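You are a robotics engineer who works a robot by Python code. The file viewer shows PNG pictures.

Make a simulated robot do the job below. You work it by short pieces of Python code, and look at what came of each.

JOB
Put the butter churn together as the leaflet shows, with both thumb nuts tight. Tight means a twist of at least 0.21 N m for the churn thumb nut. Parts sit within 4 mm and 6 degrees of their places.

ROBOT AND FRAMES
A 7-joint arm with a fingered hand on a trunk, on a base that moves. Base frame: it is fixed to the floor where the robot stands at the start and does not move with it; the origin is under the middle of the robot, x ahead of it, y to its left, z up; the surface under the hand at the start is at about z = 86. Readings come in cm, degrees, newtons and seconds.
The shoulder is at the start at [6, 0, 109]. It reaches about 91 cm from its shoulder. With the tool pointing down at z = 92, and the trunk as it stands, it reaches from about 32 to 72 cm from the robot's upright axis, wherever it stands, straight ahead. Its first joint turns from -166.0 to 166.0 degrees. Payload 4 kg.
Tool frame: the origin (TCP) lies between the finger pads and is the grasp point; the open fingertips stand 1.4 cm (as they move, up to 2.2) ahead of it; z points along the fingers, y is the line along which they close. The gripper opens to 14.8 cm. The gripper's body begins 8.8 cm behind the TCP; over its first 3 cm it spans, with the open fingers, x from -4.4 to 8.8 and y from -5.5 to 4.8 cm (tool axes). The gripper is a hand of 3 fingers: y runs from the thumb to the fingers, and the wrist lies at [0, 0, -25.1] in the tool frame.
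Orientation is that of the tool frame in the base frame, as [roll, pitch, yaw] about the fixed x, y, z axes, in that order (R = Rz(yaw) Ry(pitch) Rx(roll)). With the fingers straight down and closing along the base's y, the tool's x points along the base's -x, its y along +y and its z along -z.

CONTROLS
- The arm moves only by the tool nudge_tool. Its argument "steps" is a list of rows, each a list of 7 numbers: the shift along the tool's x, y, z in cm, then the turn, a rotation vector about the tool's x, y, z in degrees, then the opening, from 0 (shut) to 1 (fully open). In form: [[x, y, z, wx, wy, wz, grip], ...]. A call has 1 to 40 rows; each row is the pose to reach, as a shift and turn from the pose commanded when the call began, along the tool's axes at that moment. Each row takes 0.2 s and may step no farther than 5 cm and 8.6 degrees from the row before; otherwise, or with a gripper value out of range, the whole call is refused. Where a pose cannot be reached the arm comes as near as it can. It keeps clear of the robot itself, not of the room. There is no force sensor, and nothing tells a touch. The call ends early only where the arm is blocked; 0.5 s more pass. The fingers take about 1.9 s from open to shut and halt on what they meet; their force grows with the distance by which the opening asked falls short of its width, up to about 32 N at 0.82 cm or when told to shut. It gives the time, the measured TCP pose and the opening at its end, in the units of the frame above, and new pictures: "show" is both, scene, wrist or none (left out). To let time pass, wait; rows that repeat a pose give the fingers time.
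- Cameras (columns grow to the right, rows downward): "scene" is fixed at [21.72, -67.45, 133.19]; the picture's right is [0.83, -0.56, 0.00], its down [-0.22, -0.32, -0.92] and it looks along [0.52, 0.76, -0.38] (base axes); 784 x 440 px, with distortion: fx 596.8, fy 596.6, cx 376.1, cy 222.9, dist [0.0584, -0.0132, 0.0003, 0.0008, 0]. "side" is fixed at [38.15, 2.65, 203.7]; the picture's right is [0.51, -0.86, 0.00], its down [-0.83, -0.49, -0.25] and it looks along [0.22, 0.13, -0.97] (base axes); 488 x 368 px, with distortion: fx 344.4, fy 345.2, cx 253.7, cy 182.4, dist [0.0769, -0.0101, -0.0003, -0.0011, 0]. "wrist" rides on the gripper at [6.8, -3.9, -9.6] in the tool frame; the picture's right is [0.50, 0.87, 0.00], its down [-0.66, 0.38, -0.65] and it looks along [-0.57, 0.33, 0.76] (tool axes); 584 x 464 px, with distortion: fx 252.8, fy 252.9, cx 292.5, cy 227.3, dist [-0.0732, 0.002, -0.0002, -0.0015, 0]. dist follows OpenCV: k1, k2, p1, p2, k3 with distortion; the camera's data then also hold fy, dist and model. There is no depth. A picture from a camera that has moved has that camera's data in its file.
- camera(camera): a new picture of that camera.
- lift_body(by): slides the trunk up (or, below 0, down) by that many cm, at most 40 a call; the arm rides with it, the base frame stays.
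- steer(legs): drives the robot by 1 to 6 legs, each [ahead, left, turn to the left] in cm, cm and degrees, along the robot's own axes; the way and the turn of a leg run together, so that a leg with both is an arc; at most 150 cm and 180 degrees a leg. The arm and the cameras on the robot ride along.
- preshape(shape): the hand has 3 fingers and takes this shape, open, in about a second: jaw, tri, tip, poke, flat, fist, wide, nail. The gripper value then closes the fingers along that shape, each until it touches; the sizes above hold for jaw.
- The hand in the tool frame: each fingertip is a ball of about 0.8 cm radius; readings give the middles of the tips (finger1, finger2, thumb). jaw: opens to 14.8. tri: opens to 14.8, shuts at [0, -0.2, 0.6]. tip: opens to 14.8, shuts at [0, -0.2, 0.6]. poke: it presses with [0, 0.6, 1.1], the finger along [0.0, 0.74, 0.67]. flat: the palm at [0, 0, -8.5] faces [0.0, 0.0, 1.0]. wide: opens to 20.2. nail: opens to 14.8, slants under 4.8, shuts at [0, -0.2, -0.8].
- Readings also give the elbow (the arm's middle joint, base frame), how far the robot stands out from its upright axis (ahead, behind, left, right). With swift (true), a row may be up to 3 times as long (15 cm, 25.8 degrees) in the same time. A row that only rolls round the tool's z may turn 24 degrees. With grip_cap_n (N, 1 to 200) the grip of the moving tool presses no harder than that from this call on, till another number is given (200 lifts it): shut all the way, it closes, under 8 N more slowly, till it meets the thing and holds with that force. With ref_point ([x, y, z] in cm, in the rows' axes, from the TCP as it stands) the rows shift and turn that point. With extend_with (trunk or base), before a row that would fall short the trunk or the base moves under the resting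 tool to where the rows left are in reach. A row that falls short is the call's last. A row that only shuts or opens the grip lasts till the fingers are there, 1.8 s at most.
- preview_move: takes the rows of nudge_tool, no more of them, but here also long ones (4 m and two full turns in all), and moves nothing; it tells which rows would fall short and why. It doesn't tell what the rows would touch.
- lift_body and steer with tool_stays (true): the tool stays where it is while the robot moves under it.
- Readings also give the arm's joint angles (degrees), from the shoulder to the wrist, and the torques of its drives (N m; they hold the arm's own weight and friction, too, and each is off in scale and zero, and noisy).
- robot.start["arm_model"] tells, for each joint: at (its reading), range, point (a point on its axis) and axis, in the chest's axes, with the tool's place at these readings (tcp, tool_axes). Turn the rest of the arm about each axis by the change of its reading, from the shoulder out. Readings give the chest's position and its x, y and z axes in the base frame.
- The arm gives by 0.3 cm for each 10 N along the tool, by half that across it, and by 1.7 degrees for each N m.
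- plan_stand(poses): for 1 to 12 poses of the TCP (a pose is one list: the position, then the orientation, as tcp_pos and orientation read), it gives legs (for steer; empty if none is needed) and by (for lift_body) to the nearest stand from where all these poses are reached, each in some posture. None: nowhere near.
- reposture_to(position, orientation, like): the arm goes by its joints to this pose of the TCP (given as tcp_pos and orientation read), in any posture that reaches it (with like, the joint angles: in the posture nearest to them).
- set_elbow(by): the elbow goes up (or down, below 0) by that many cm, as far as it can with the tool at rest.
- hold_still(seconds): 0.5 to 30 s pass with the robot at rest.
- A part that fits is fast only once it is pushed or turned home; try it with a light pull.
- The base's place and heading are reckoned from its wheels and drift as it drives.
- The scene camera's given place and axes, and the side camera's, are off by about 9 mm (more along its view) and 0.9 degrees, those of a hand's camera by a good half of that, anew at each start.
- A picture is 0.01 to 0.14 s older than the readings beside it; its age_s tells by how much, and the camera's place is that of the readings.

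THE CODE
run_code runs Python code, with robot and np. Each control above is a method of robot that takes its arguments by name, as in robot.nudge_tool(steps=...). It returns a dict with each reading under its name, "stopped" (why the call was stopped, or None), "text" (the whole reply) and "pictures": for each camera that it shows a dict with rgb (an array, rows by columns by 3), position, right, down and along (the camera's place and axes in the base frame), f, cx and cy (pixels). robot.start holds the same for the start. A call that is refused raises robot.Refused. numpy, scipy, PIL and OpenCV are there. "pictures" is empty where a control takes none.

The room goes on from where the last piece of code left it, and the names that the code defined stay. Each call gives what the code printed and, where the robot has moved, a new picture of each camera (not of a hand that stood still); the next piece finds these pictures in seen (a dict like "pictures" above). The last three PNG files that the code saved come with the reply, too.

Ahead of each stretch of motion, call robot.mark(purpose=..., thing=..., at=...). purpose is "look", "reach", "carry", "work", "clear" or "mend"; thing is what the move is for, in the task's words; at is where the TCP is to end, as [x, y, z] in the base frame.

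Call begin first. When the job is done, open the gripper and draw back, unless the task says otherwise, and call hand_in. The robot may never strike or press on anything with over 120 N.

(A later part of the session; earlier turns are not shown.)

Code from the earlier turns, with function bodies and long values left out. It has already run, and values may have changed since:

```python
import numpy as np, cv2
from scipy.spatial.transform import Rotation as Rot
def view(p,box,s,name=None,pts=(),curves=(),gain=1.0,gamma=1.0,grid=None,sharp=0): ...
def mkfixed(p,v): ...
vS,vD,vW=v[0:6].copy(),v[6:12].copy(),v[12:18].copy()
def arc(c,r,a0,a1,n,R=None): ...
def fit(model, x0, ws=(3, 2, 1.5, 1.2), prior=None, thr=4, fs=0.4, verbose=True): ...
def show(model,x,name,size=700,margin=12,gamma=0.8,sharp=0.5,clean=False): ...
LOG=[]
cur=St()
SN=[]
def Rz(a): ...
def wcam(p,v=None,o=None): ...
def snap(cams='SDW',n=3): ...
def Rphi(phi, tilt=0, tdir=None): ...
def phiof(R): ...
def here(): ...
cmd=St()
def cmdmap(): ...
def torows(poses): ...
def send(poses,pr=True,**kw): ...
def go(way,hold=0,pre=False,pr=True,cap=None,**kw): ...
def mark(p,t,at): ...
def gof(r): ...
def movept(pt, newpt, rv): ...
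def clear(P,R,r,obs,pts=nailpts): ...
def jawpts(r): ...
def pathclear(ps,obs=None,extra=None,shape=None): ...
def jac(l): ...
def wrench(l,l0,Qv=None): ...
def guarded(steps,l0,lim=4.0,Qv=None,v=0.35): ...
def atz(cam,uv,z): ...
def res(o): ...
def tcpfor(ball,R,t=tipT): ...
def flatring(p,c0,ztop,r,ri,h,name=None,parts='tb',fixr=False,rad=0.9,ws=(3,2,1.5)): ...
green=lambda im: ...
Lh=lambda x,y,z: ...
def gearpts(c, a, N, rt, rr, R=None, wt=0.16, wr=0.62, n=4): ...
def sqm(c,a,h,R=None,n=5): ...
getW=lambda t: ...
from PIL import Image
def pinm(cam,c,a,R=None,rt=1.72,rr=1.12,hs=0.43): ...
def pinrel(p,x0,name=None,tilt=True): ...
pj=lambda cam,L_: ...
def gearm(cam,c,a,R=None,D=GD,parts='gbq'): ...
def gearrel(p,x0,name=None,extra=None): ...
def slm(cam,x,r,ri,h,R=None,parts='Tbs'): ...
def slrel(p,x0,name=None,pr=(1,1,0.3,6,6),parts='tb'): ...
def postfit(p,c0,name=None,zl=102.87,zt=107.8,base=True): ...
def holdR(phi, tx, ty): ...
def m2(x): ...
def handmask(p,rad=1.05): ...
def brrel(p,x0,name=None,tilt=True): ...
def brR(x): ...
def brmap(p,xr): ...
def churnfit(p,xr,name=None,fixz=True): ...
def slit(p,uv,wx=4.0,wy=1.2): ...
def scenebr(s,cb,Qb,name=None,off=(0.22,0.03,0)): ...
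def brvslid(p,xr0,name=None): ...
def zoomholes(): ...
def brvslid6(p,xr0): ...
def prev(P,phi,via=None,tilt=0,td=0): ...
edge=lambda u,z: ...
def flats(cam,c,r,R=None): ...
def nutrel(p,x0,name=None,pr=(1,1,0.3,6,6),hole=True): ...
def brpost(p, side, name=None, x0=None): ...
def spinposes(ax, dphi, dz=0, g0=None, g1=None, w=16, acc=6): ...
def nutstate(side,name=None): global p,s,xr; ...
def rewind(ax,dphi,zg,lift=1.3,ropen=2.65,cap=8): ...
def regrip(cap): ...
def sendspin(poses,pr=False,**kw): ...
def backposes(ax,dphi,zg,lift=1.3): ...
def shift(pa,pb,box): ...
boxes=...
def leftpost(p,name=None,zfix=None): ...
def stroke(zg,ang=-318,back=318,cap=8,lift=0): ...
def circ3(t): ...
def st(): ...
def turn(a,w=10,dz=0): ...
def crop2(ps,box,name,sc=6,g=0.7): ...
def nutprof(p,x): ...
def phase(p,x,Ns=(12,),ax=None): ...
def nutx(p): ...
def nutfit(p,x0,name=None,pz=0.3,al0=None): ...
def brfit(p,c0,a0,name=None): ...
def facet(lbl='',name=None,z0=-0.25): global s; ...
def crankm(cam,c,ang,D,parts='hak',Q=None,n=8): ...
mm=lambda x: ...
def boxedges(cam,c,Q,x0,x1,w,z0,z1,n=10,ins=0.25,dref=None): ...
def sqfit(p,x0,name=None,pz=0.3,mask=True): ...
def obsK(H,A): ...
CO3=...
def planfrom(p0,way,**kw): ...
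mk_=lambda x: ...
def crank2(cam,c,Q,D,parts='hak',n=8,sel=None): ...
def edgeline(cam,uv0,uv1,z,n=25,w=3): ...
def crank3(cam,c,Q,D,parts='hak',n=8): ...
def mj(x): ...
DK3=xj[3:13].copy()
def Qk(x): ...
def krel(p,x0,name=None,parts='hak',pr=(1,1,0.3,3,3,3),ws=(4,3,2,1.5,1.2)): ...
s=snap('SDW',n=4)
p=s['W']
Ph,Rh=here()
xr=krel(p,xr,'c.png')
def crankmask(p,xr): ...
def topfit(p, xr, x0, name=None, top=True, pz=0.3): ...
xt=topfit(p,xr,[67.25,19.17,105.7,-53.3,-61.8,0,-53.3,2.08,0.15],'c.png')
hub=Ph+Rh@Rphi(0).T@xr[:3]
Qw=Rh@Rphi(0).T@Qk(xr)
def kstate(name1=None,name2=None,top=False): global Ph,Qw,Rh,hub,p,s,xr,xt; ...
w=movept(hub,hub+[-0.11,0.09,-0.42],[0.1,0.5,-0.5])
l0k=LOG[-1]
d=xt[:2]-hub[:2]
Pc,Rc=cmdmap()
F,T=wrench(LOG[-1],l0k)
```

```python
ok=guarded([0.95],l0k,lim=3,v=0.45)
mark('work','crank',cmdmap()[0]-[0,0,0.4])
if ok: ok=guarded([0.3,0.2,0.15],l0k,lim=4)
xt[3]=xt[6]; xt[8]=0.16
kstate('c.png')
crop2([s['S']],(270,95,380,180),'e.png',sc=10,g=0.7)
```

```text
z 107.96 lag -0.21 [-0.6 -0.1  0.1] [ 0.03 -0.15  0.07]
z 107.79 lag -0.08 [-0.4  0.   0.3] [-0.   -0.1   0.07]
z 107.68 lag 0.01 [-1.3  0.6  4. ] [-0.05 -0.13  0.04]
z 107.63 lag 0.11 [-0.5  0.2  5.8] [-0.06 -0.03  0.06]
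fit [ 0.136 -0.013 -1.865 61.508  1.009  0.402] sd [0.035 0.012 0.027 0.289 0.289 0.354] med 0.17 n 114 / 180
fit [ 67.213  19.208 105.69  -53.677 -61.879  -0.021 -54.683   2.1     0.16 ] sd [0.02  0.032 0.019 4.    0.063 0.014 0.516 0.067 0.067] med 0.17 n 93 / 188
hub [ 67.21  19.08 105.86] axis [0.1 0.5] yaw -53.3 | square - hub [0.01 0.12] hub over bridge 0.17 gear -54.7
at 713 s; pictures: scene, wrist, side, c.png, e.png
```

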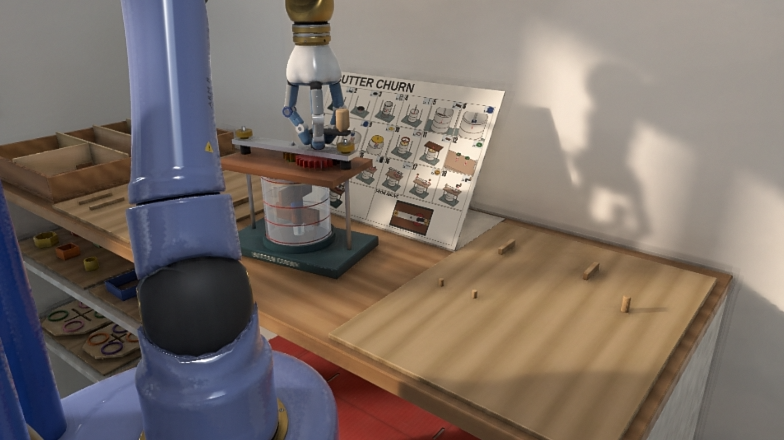

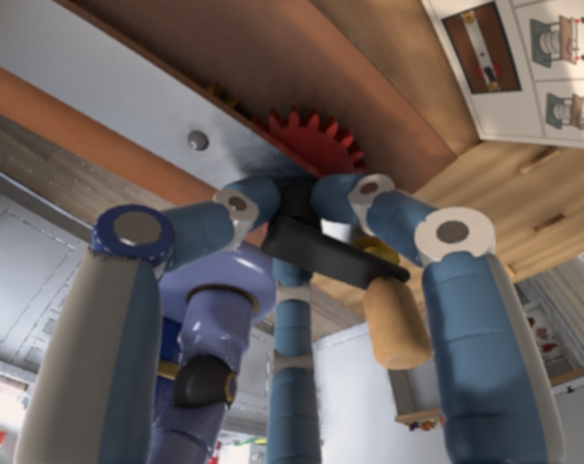

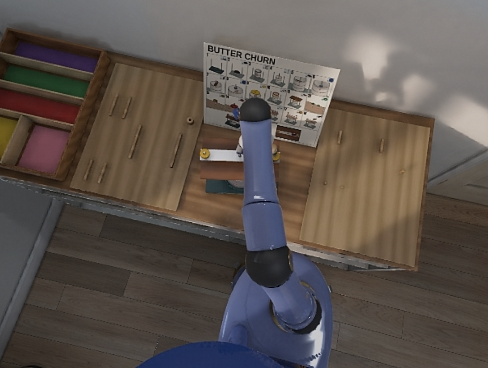

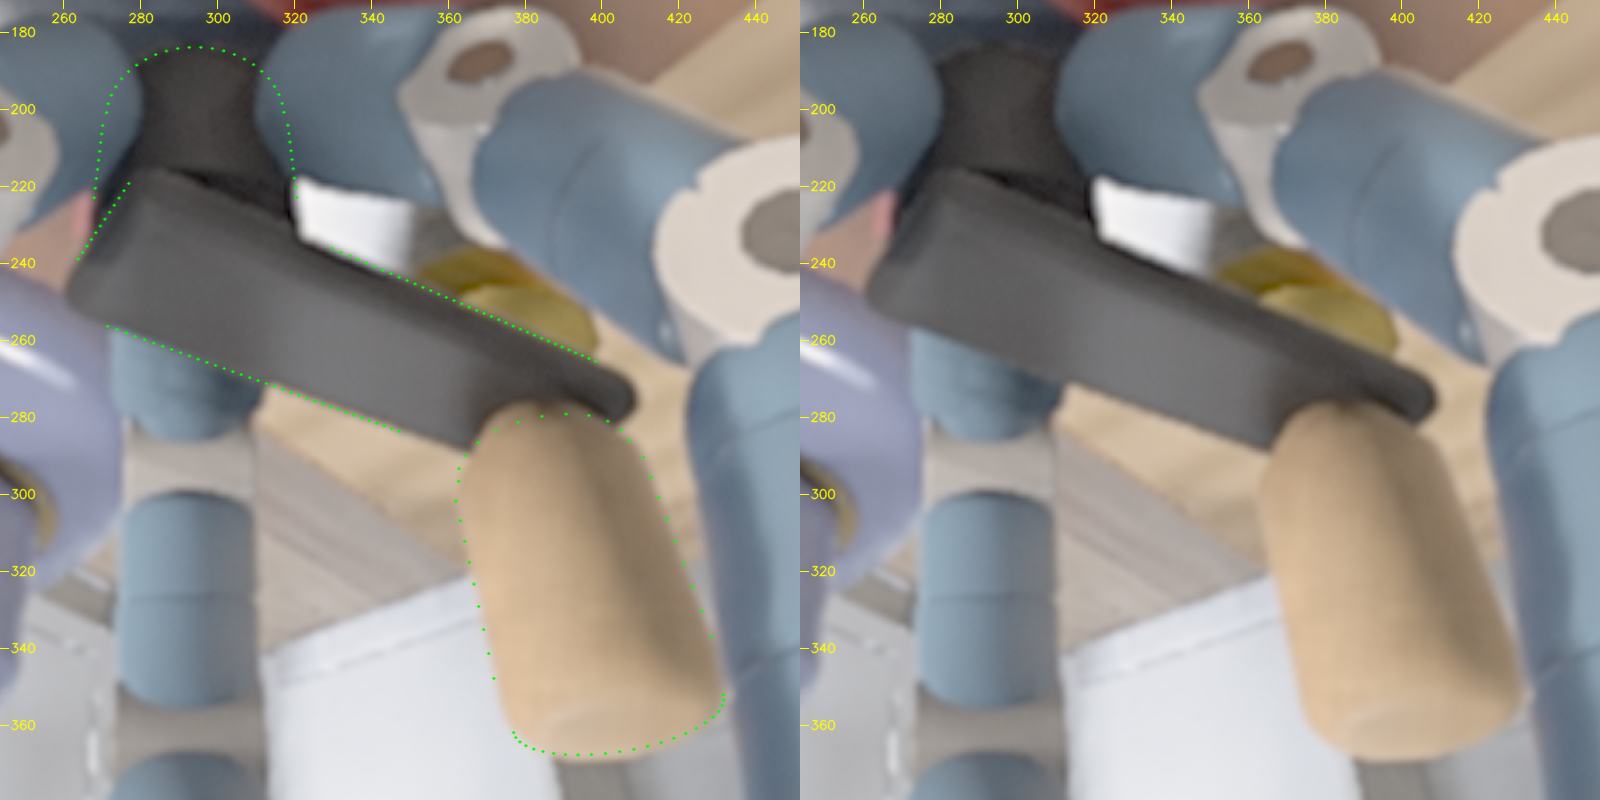

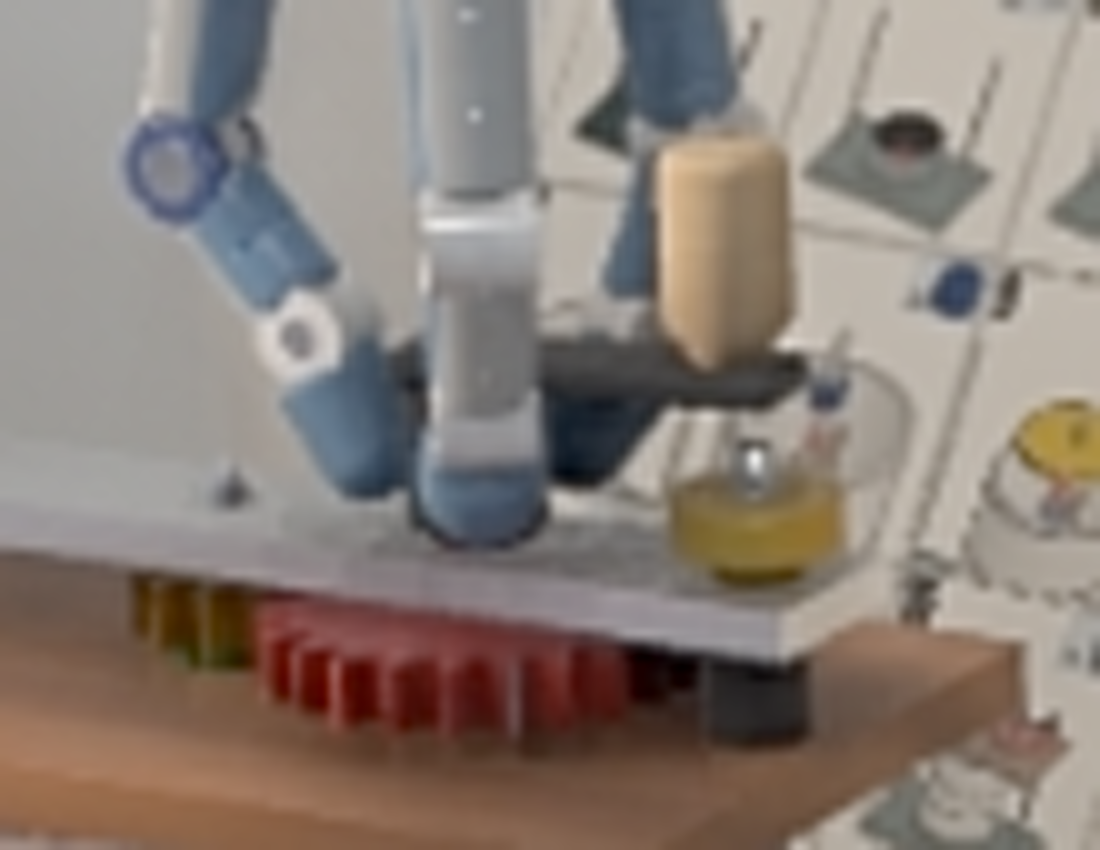

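```python
w1=[o['W'] for o in SN if 'W' in o and o['W']['clock']==690.9][-1]; w2=[o['W'] for o in SN if 'W' in o and o['W']['clock']==691.8][-1]
a=view(w1,(410,20,584,240),6,gamma=0.8,sharp=0.8); Image.fromarray(np.rot90(a)).save('c.png')
a=view(w2,(400,0,584,200),6,gamma=0.8,sharp=0.8); Image.fromarray(np.rot90(a)).save('d.png')
```

```text
at 713 s; pictures: c.png, d.png
```

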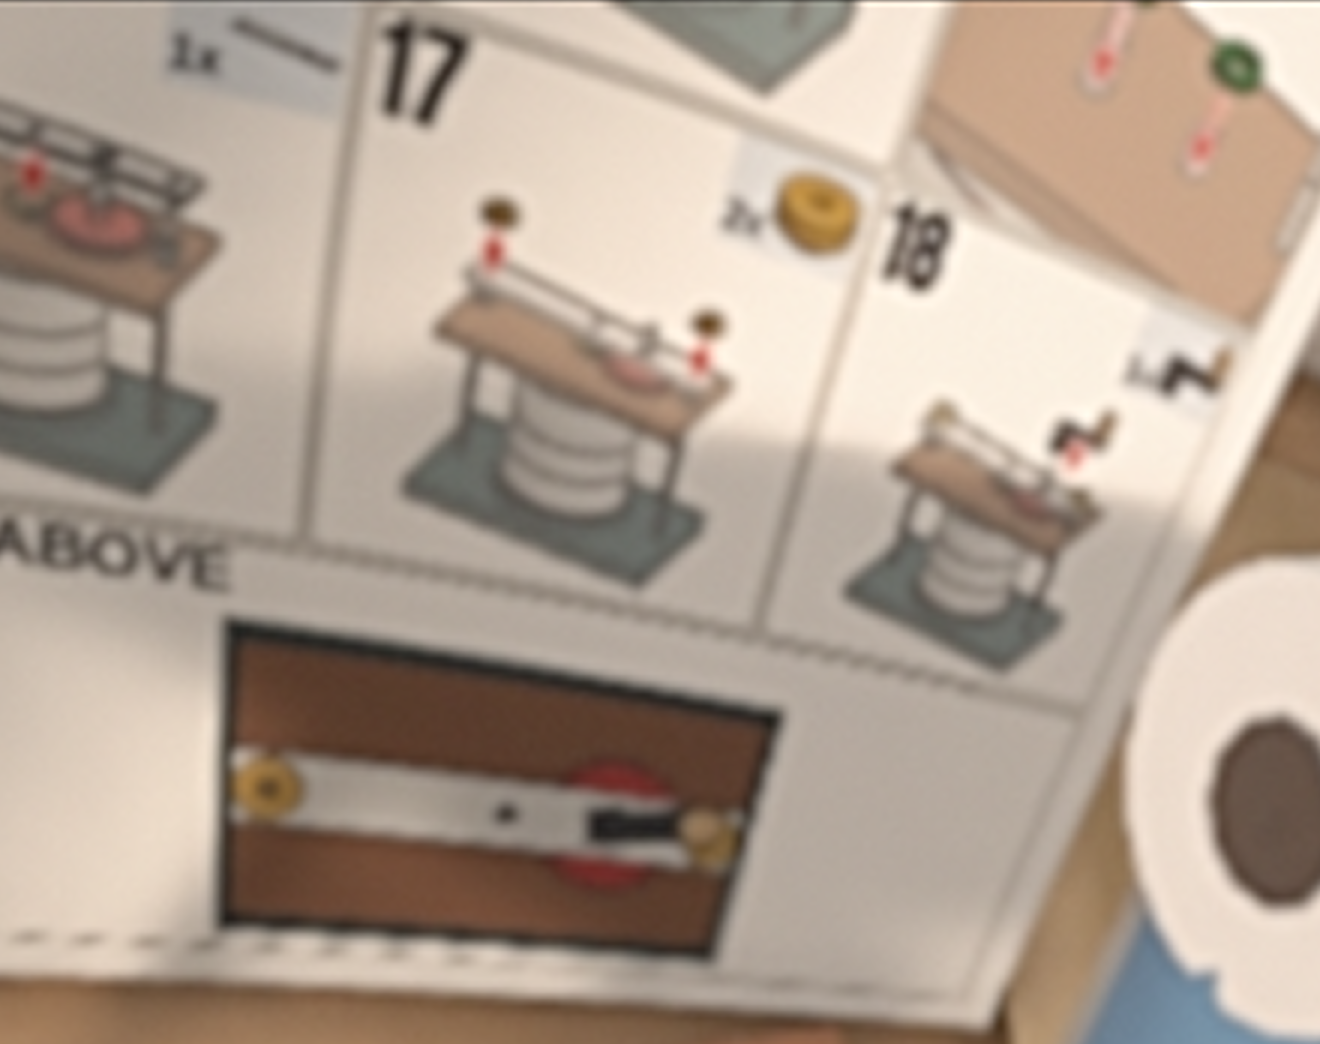

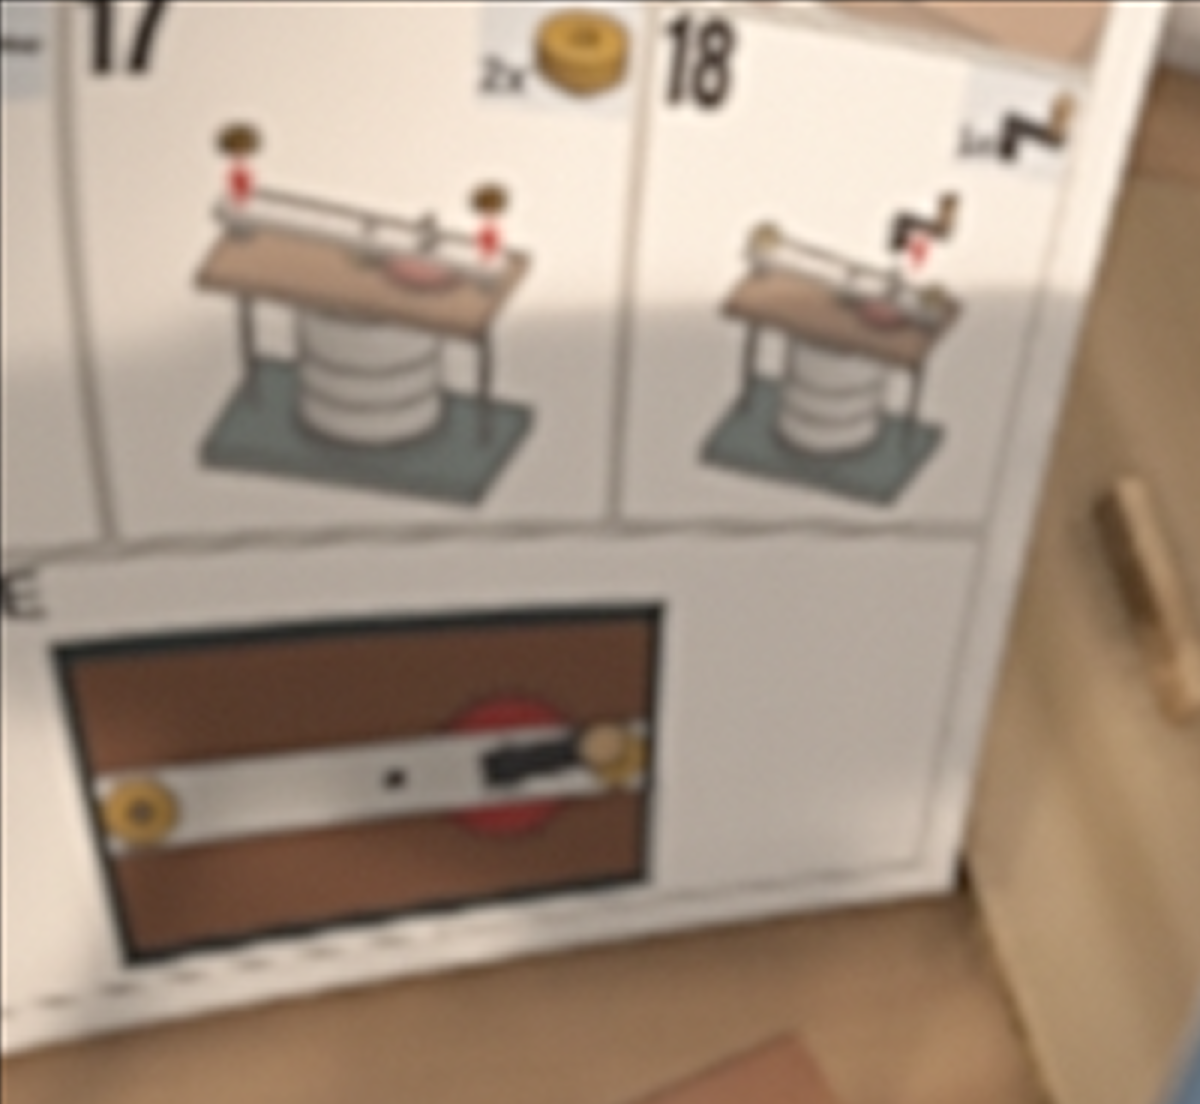

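```python
Sa=s['S']
guarded([0.28],l0k,lim=30)
xt[3]=xt[6]; xt[8]=0.16
kstate()
print('knob shift px',shift(Sa,s['S'],(335,106,352,134)),'nutR',shift(Sa,s['S'],(334,138,358,158)))
```

```text
z 107.48 lag 0.24 [-0.6  0.3 11.8] [-0.07 -0.18  0.01]
fit [ 0.108 -0.023 -1.773 61.041  0.836  0.732] sd [0.037 0.013 0.029 0.29  0.295 0.377] med 0.17 n 105 / 180
fit [ 67.23   19.167 105.694 -54.683 -61.918  -0.009 -53.926   2.1     0.16 ] sd [0.017 0.029 0.019 4.    0.07  0.014 0.463 0.067 0.067] med 0.21 n 95 / 188
hub [ 67.21  19.12 105.89] axis [0.3 0.3] yaw -53.8 | square - hub [0.02 0.04] hub over bridge 0.19 gear -53.9
knob shift px (array([-0.1 ,  0.02], dtype=float32), 0.993) nutR (array([0.02, 0.01], dtype=float32), 0.998)
at 714 s; pictures: scene, wrist, side
```

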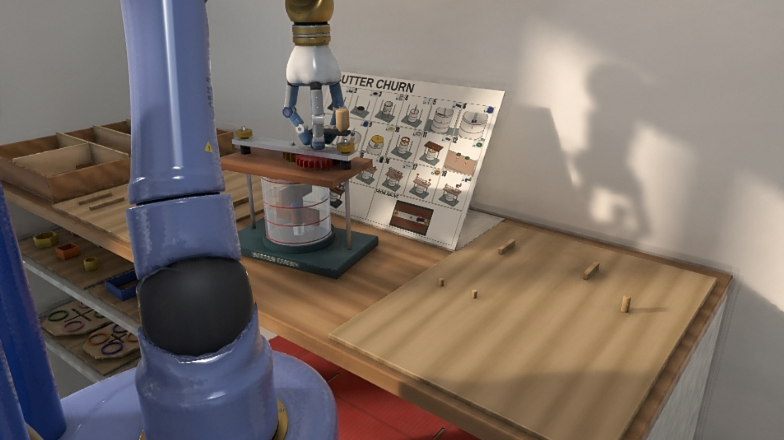

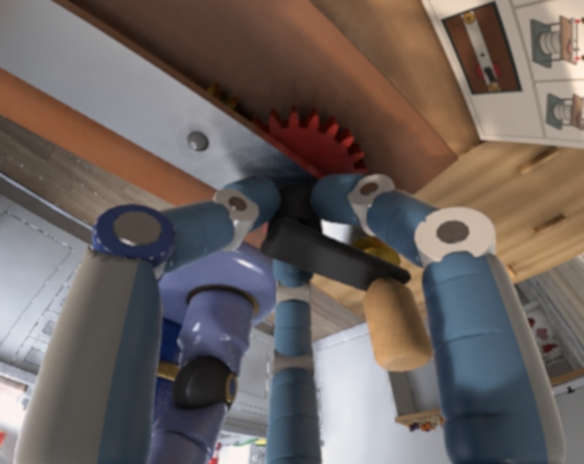

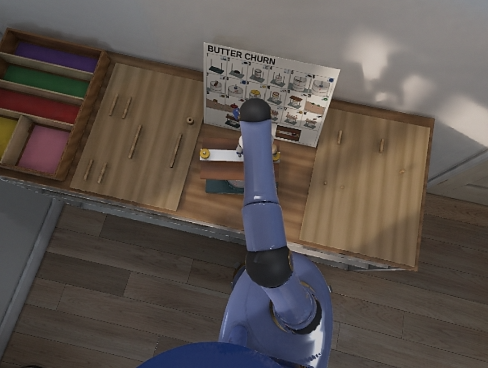

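```python
Pc,Rc=cmdmap(); Rc0=Rc.copy()
rel=[(Pc+[0,0,0.55],Rc,gof(1.9)),(Pc+[0,0,0.65],Rc,gof(2.6)),(Pc+[0,0,0.9],Rc,gof(3.0))]
end=np.array([58.5,9.0,122.0])
way=[dict(P=Pc+[-0.1,0.1,4.0],R=Rc,g=gof(3.6)),dict(P=Pc+[-0.5,0.3,8.5],R=Rphi(-114),g=gof(5.0)),dict(P=end,R=Rphi(-110),g=1.0)]
ps=rel+planfrom(rel[-1],way,v=3.0,acc=0.7)
for P,R,g in ps: print(P.round(1),round(phiof(R)),round(g,2))
Hs=np.array([hub[0],hub[1],105.87]); ob={**CO3,**obsK(Hs,-53.6)}
g_=cmd.g; cmd.g=gof(1.85); print(pathclear(ps,ob)); cmd.g=g_
for P,R,g in ps[1:9]: print(clear(P,R,0.8+7.4*g,obsK(Hs,-53.6),jawpts))
print(robot.preview_move(steps=torows(ps))['text'])
```

```text
[ 67.3  19.2 107.8] -115 0.15
[ 67.3  19.2 107.9] -115 0.24
[ 67.3  19.2 108.1] -115 0.3
[ 67.3  19.2 109. ] -115 0.32
[ 67.3  19.3 110.6] -115 0.36
[ 67.1  19.3 112.6] -115 0.44
[ 66.7  19.2 115. ] -114 0.54
[ 65.6  17.9 116.7] -113 0.63
[ 64.   15.9 117.9] -113 0.72
[ 62.3  13.8 119.1] -112 0.8
[ 60.8  11.9 120.3] -111 0.88
[ 59.7  10.5 121.1] -111 0.94
[ 58.9   9.5 121.7] -110 0.98
[ 58.5   9.  122. ] -110 1.0
{'sq': (0.14, 0), 'postR': (2.87, 0), 'nutR': (1.91, 0), 'nutL': (8.36, 2), 'bridge': (0.13, 0), 'lid': (2.92, 0), 'leaf': (18.99, 2), 'wall': (25.47, 0), 'stick1': (45.46, 2), 'board': (19.04, 0), 'hub': (-0.32, 0), 'arm': (0.19, 0), 'knob': (2.33, 0)}
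{'hub': 0.52, 'arm': 0.68, 'knob': 2.54}
{'hub': 0.91, 'arm': 0.88, 'knob': 2.58}
{'hub': 1.11, 'arm': 0.94, 'knob': 2.51}
{'hub': 2.07, 'arm': 1.59, 'knob': 2.62}
{'hub': 3.89, 'arm': 3.29, 'knob': 2.84}
{'hub': 6.1, 'arm': 5.43, 'knob': 3.56}
{'hub': 7.49, 'arm': 6.65, 'knob': 3.89}
{'hub': 8.63, 'arm': 7.66, 'knob': 4.43}
every row is in reach
fingertips at the last pose, as now bent (base frame): [[61.8, 9.8, 121.3], [59.4, 7.6, 121.3], [59.1, 10.6, 121.3]]
at 714 s; pictures: scene, wrist, side
```

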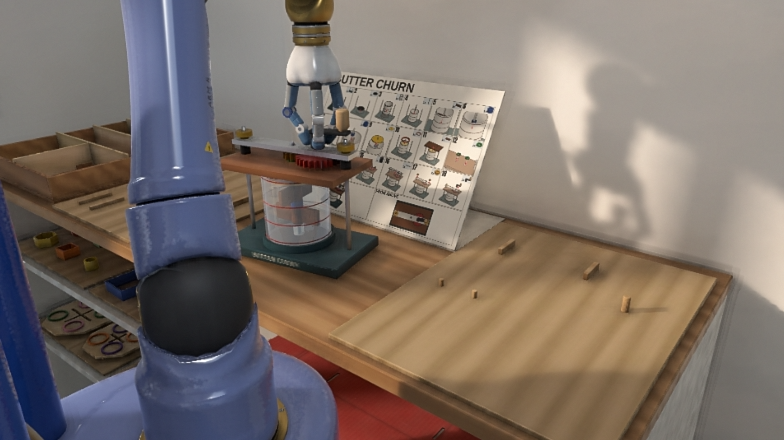

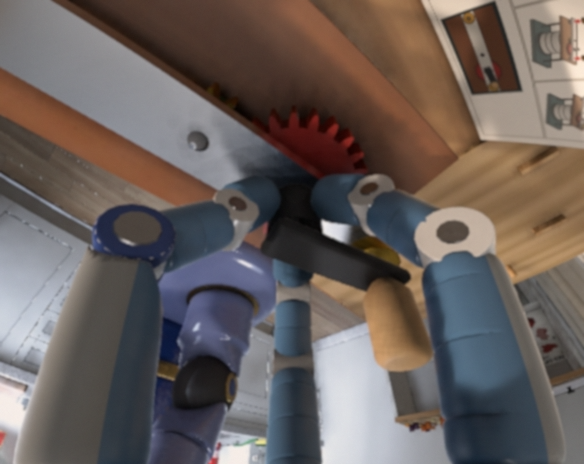

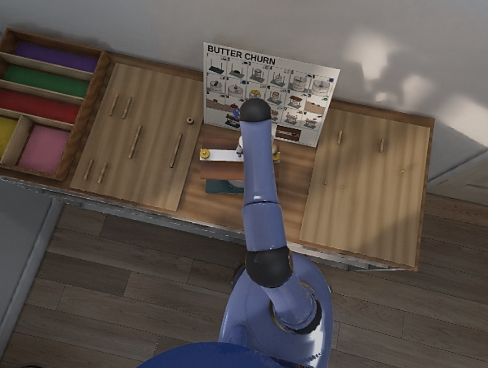

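```python
mark('clear','crank',end)
rel=[(Pc+[0,0,0.55],Rc,gof(1.9)),(Pc+[0,0,0.55],Rc,gof(2.9))]
ps=rel+planfrom(rel[-1],way,v=3.0,acc=0.7)
send(ps,pr=False); print(cur.r['clock'],cur.r['tcp_pos'],cur.r['width'],cur.r['stopped'])
s=snap('SDW',n=6)
view(s['S'],(205,90,400,290),6,'c.png',gamma=0.8,sharp=0.6)
view(s['D'],(180,125,300,210),10,'d.png',gamma=0.8,sharp=0.6)
Image.fromarray((np.clip(s['W']['f32']/255,0,1)**0.75*255).astype(np.uint8)).resize((1168,928),Image.BICUBIC).save('e.png')
```

```text
717.4 [60.08, 9.36, 121.7] 12.18 None
at 718 s; pictures: scene, wrist, side, c.png, d.png, e.png
```

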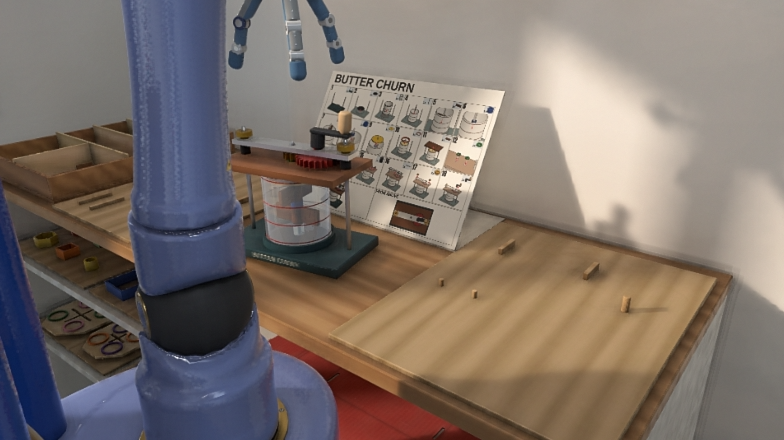

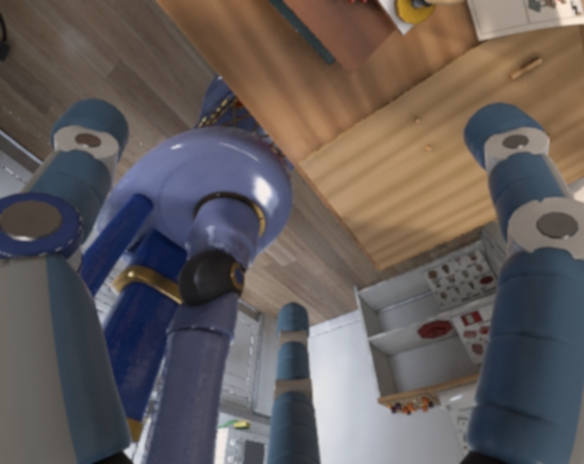

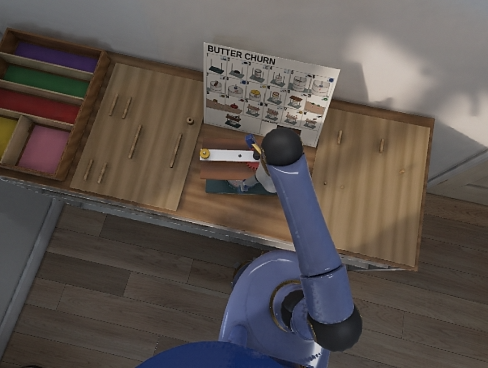

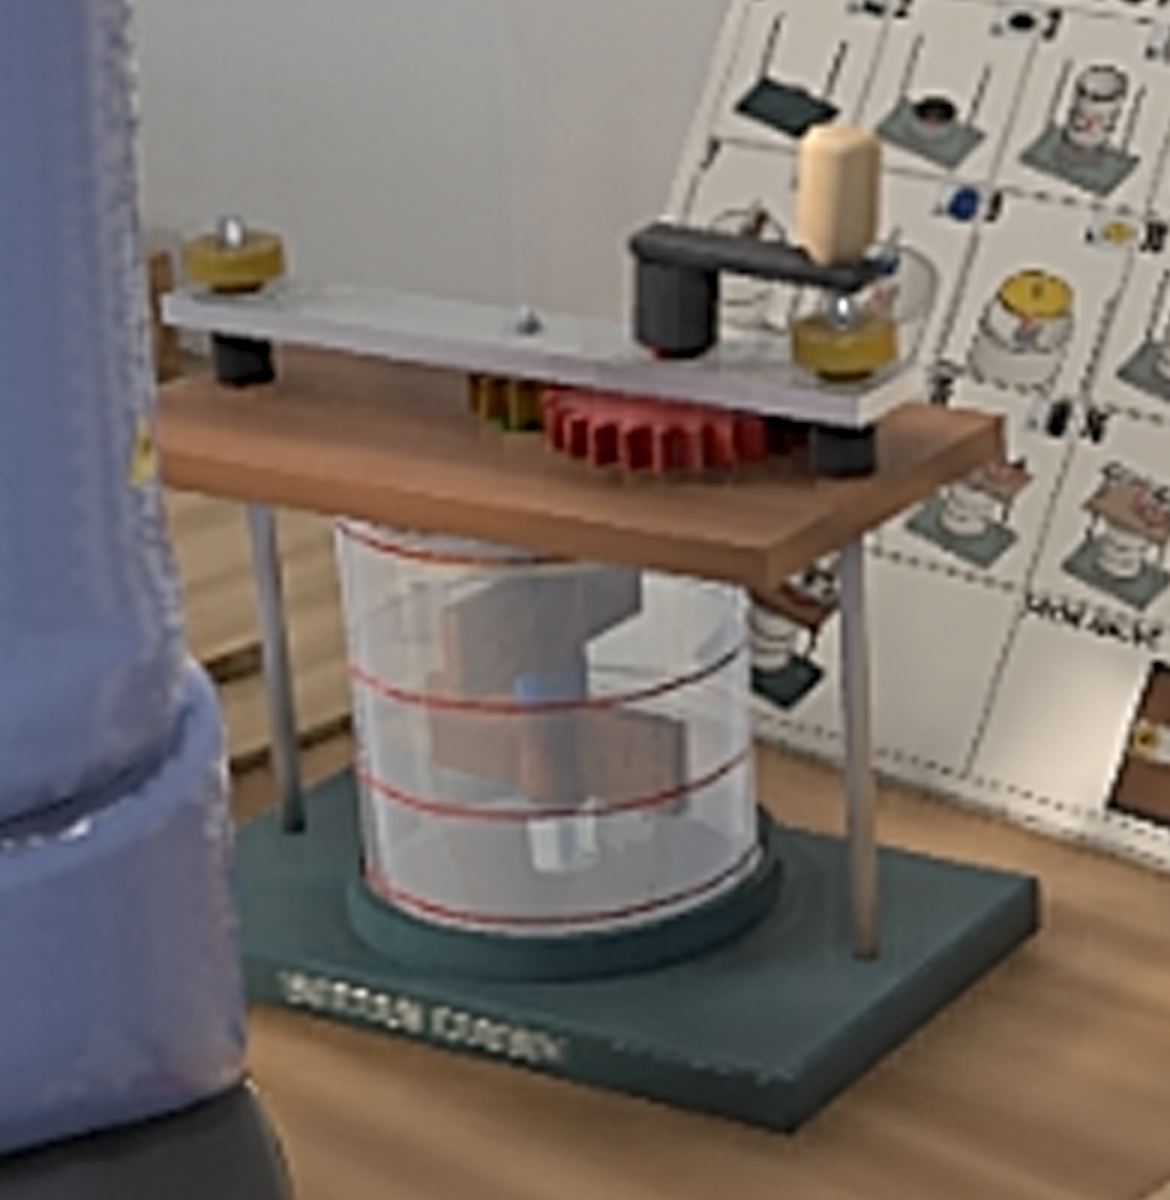

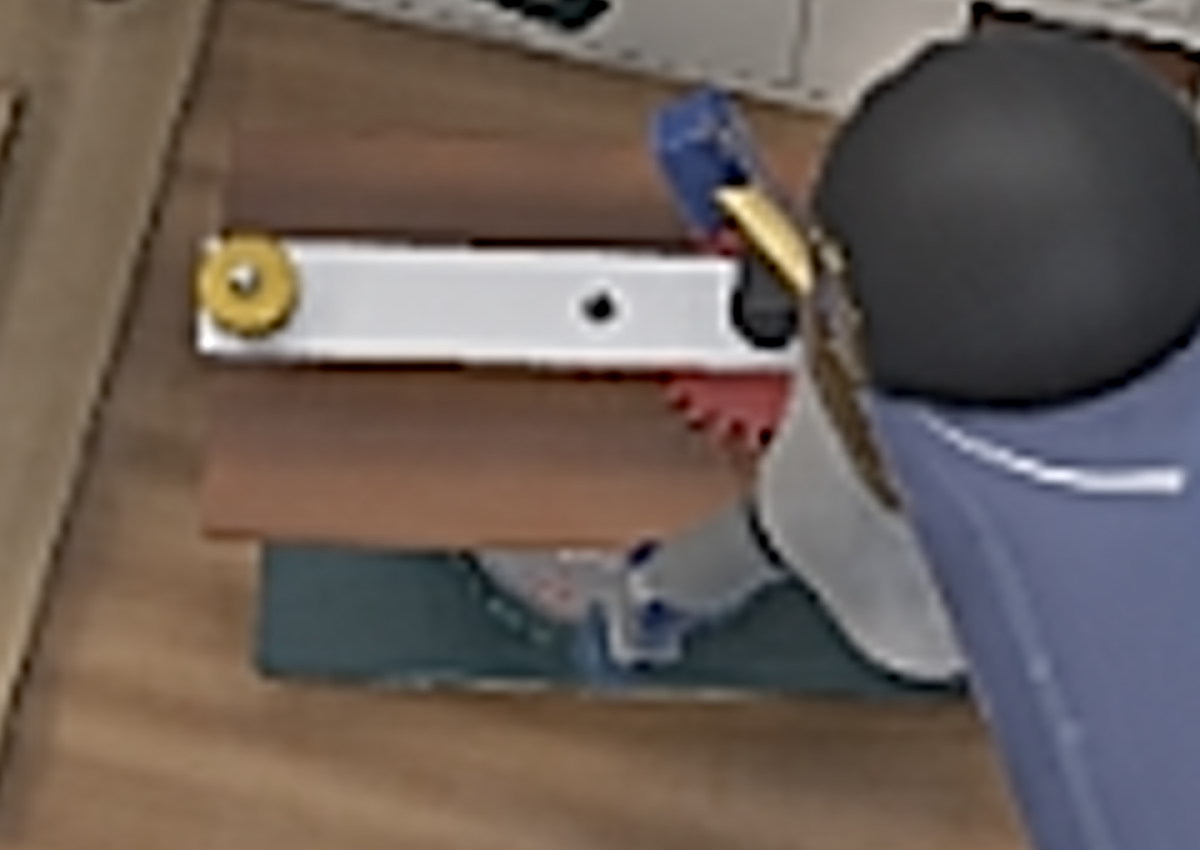

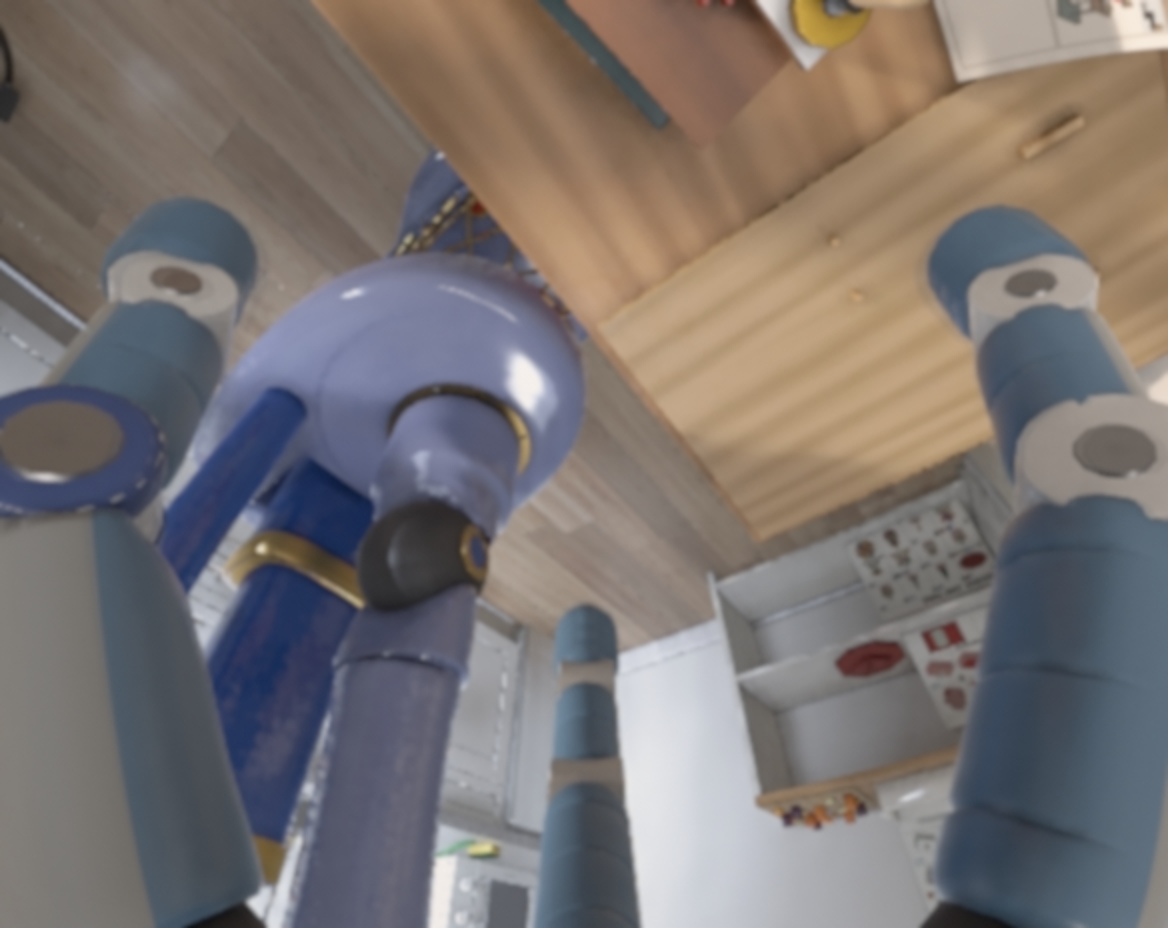

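```python
Sf=s['S']; cSf=mkfixed(Sf,vS); cSa=mkfixed(Sa,vS)
view(Sa,(300,100,365,160),14,'c.png',gamma=0.6,sharp=0.6,grid=10); A=np.array(Image.open('c.png'))
B=view(Sf,(300,100,365,160),14,gamma=0.6,sharp=0.6,grid=10); Image.fromarray(np.hstack([A,B])).save('c.png')
print('knob top',shift(Sa,Sf,(334,105,356,118)),'knob mid',shift(Sa,Sf,(335,114,354,128)))
def mf(x): return crank3(cSf,[x[0],x[1],x[2]],Rz(x[3])@Rot.from_rotvec(np.radians([x[4],x[5],0])).as_matrix(),DK3,'hak',n=8)
h0=atz(cSf,(317.8,147.3),105.88); print(h0)
for t0 in (2,4,6):
    xf=fit(mf,[h0[0],h0[1],105.88,-53.6,0,t0],ws=(2,1.5,1.2),thr=3,prior=[0.3,0.3,0.1,1.0,0.5,5])
show(mf,xf,'d.png',800,gamma=0.6,clean=True)
```

```text
knob top (array([2.32, 2.28], dtype=float32), 0.522) knob mid None
[ 67.222  18.793 105.88 ]
fit [ 67.18   18.895 105.99  -53.662   0.385   4.823] sd [0.152 0.283 0.083 0.814 0.723 0.261] med 0.12 n 103 / 120
fit [ 67.186  18.909 105.987 -53.678   0.342   4.823] sd [0.153 0.285 0.083 0.8   0.691 0.255] med 0.11 n 103 / 120
fit [ 67.187  18.91  105.988 -53.718   0.344   4.856] sd [0.154 0.286 0.083 0.796 0.689 0.256] med 0.12 n 104 / 120
at 718 s; pictures: c.png, d.png
```

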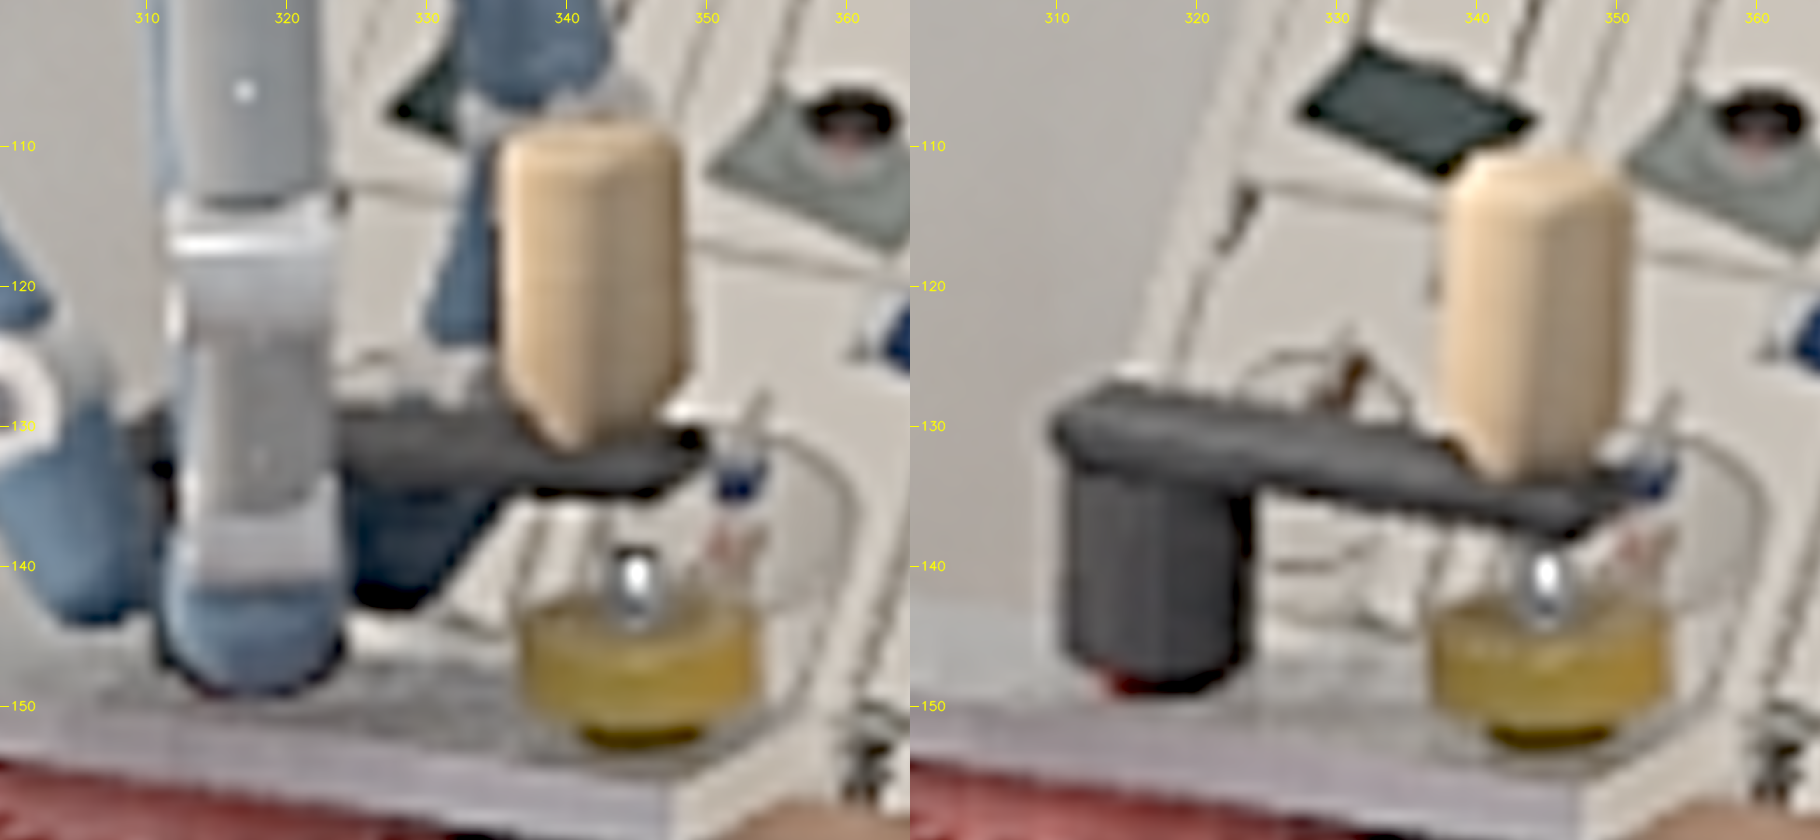

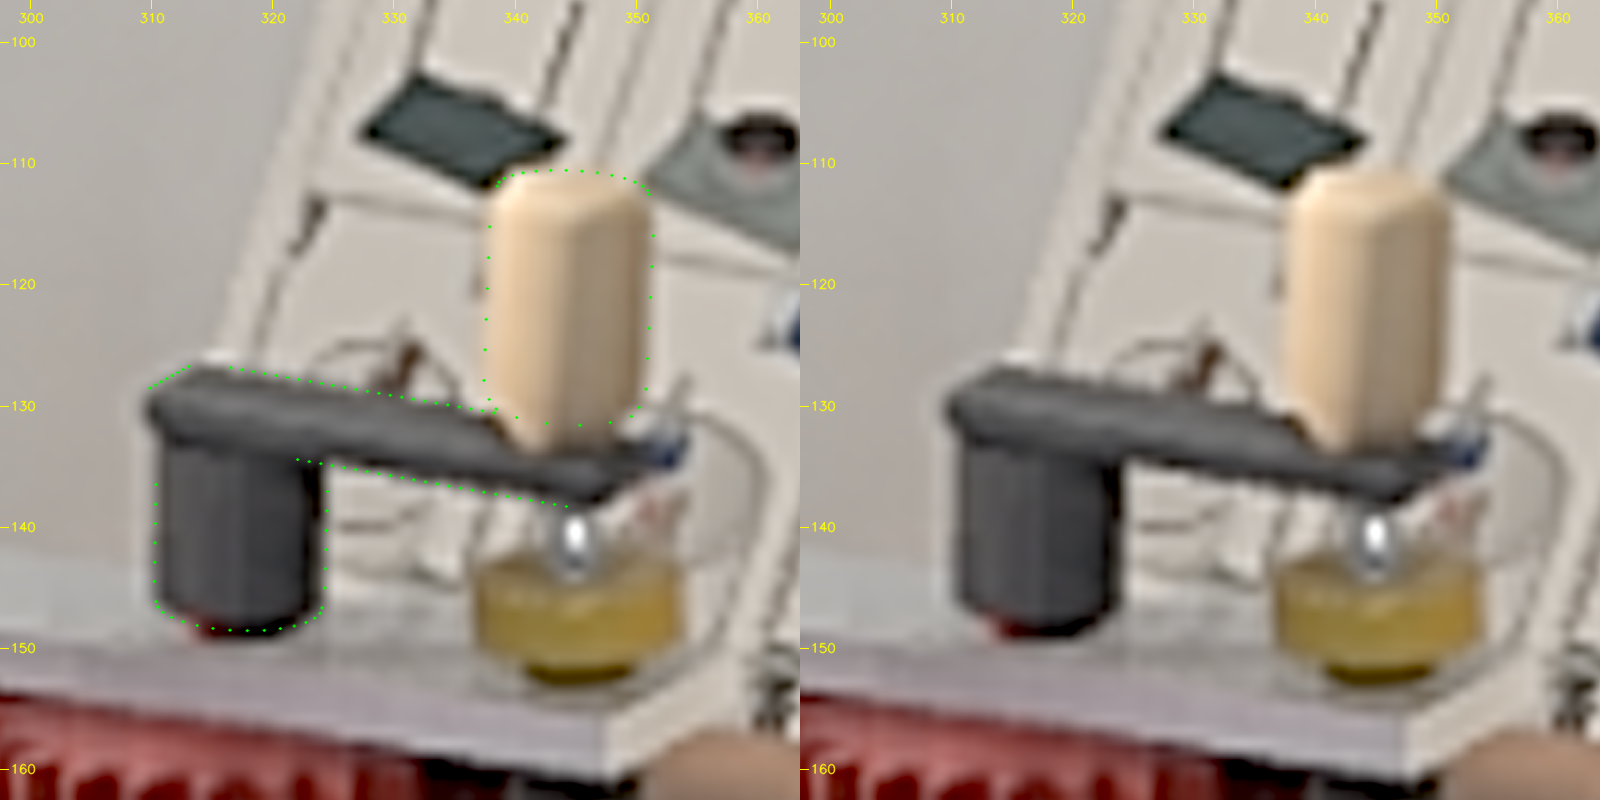

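```python
for k,b in dict(gear=(297,156,332,168),nutR=(335,141,356,155),nutL=(234,124,254,140),base=boxes['baseR'],lid=boxes['lidcorner']).items(): print(k,shift(Sa,Sf,b))
pw=s['W']; cwf=wcam(pw); pw['mask']=np.zeros(pw['rgb'].shape[:2],bool)
cur_=lambda a:[k for c_,k in crank3(cwf,[67.2,19.1,105.92],Rz(a)@Rot.from_rotvec(np.radians([0,4.7,0])).as_matrix(),DK3,'ak',n=14)]
nut=[arc([69.85,14.38,107.05],1.45,0,6.28,60)]
t=[view(pw,(375,-25,495,45),7,curves=[cwf.proj(k) for k in cur_(a)]+[(cwf.proj(nut[0]),1)],gamma=0.7,grid=10) for a in (-57,-53.6,-50)]
Image.fromarray(np.vstack(t)).save('c.png')
cDf=mkfixed(s['D'],vD)
cur2=[k for c_,k in crank3(cDf,[67.2,19.1,105.92],Rz(-53.6)@Rot.from_rotvec(np.radians([0,4.7,0])).as_matrix(),DK3,'hak',n=5)]
view(s['D'],(240,135,290,175),20,'d.png',curves=[cDf.proj(k) for k in cur2],gamma=0.6)
```

```text
gear (array([-0.01, -0.03], dtype=float32), 0.97)
nutR (array([ 0.09, -0.1 ], dtype=float32), 0.942)
nutL (array([-0.  , -0.03], dtype=float32), 0.998)
base (array([0.03, 0.01], dtype=float32), 0.999)
lid (array([-0.04,  0.04], dtype=float32), 0.974)
at 718 s; pictures: c.png, d.png
```

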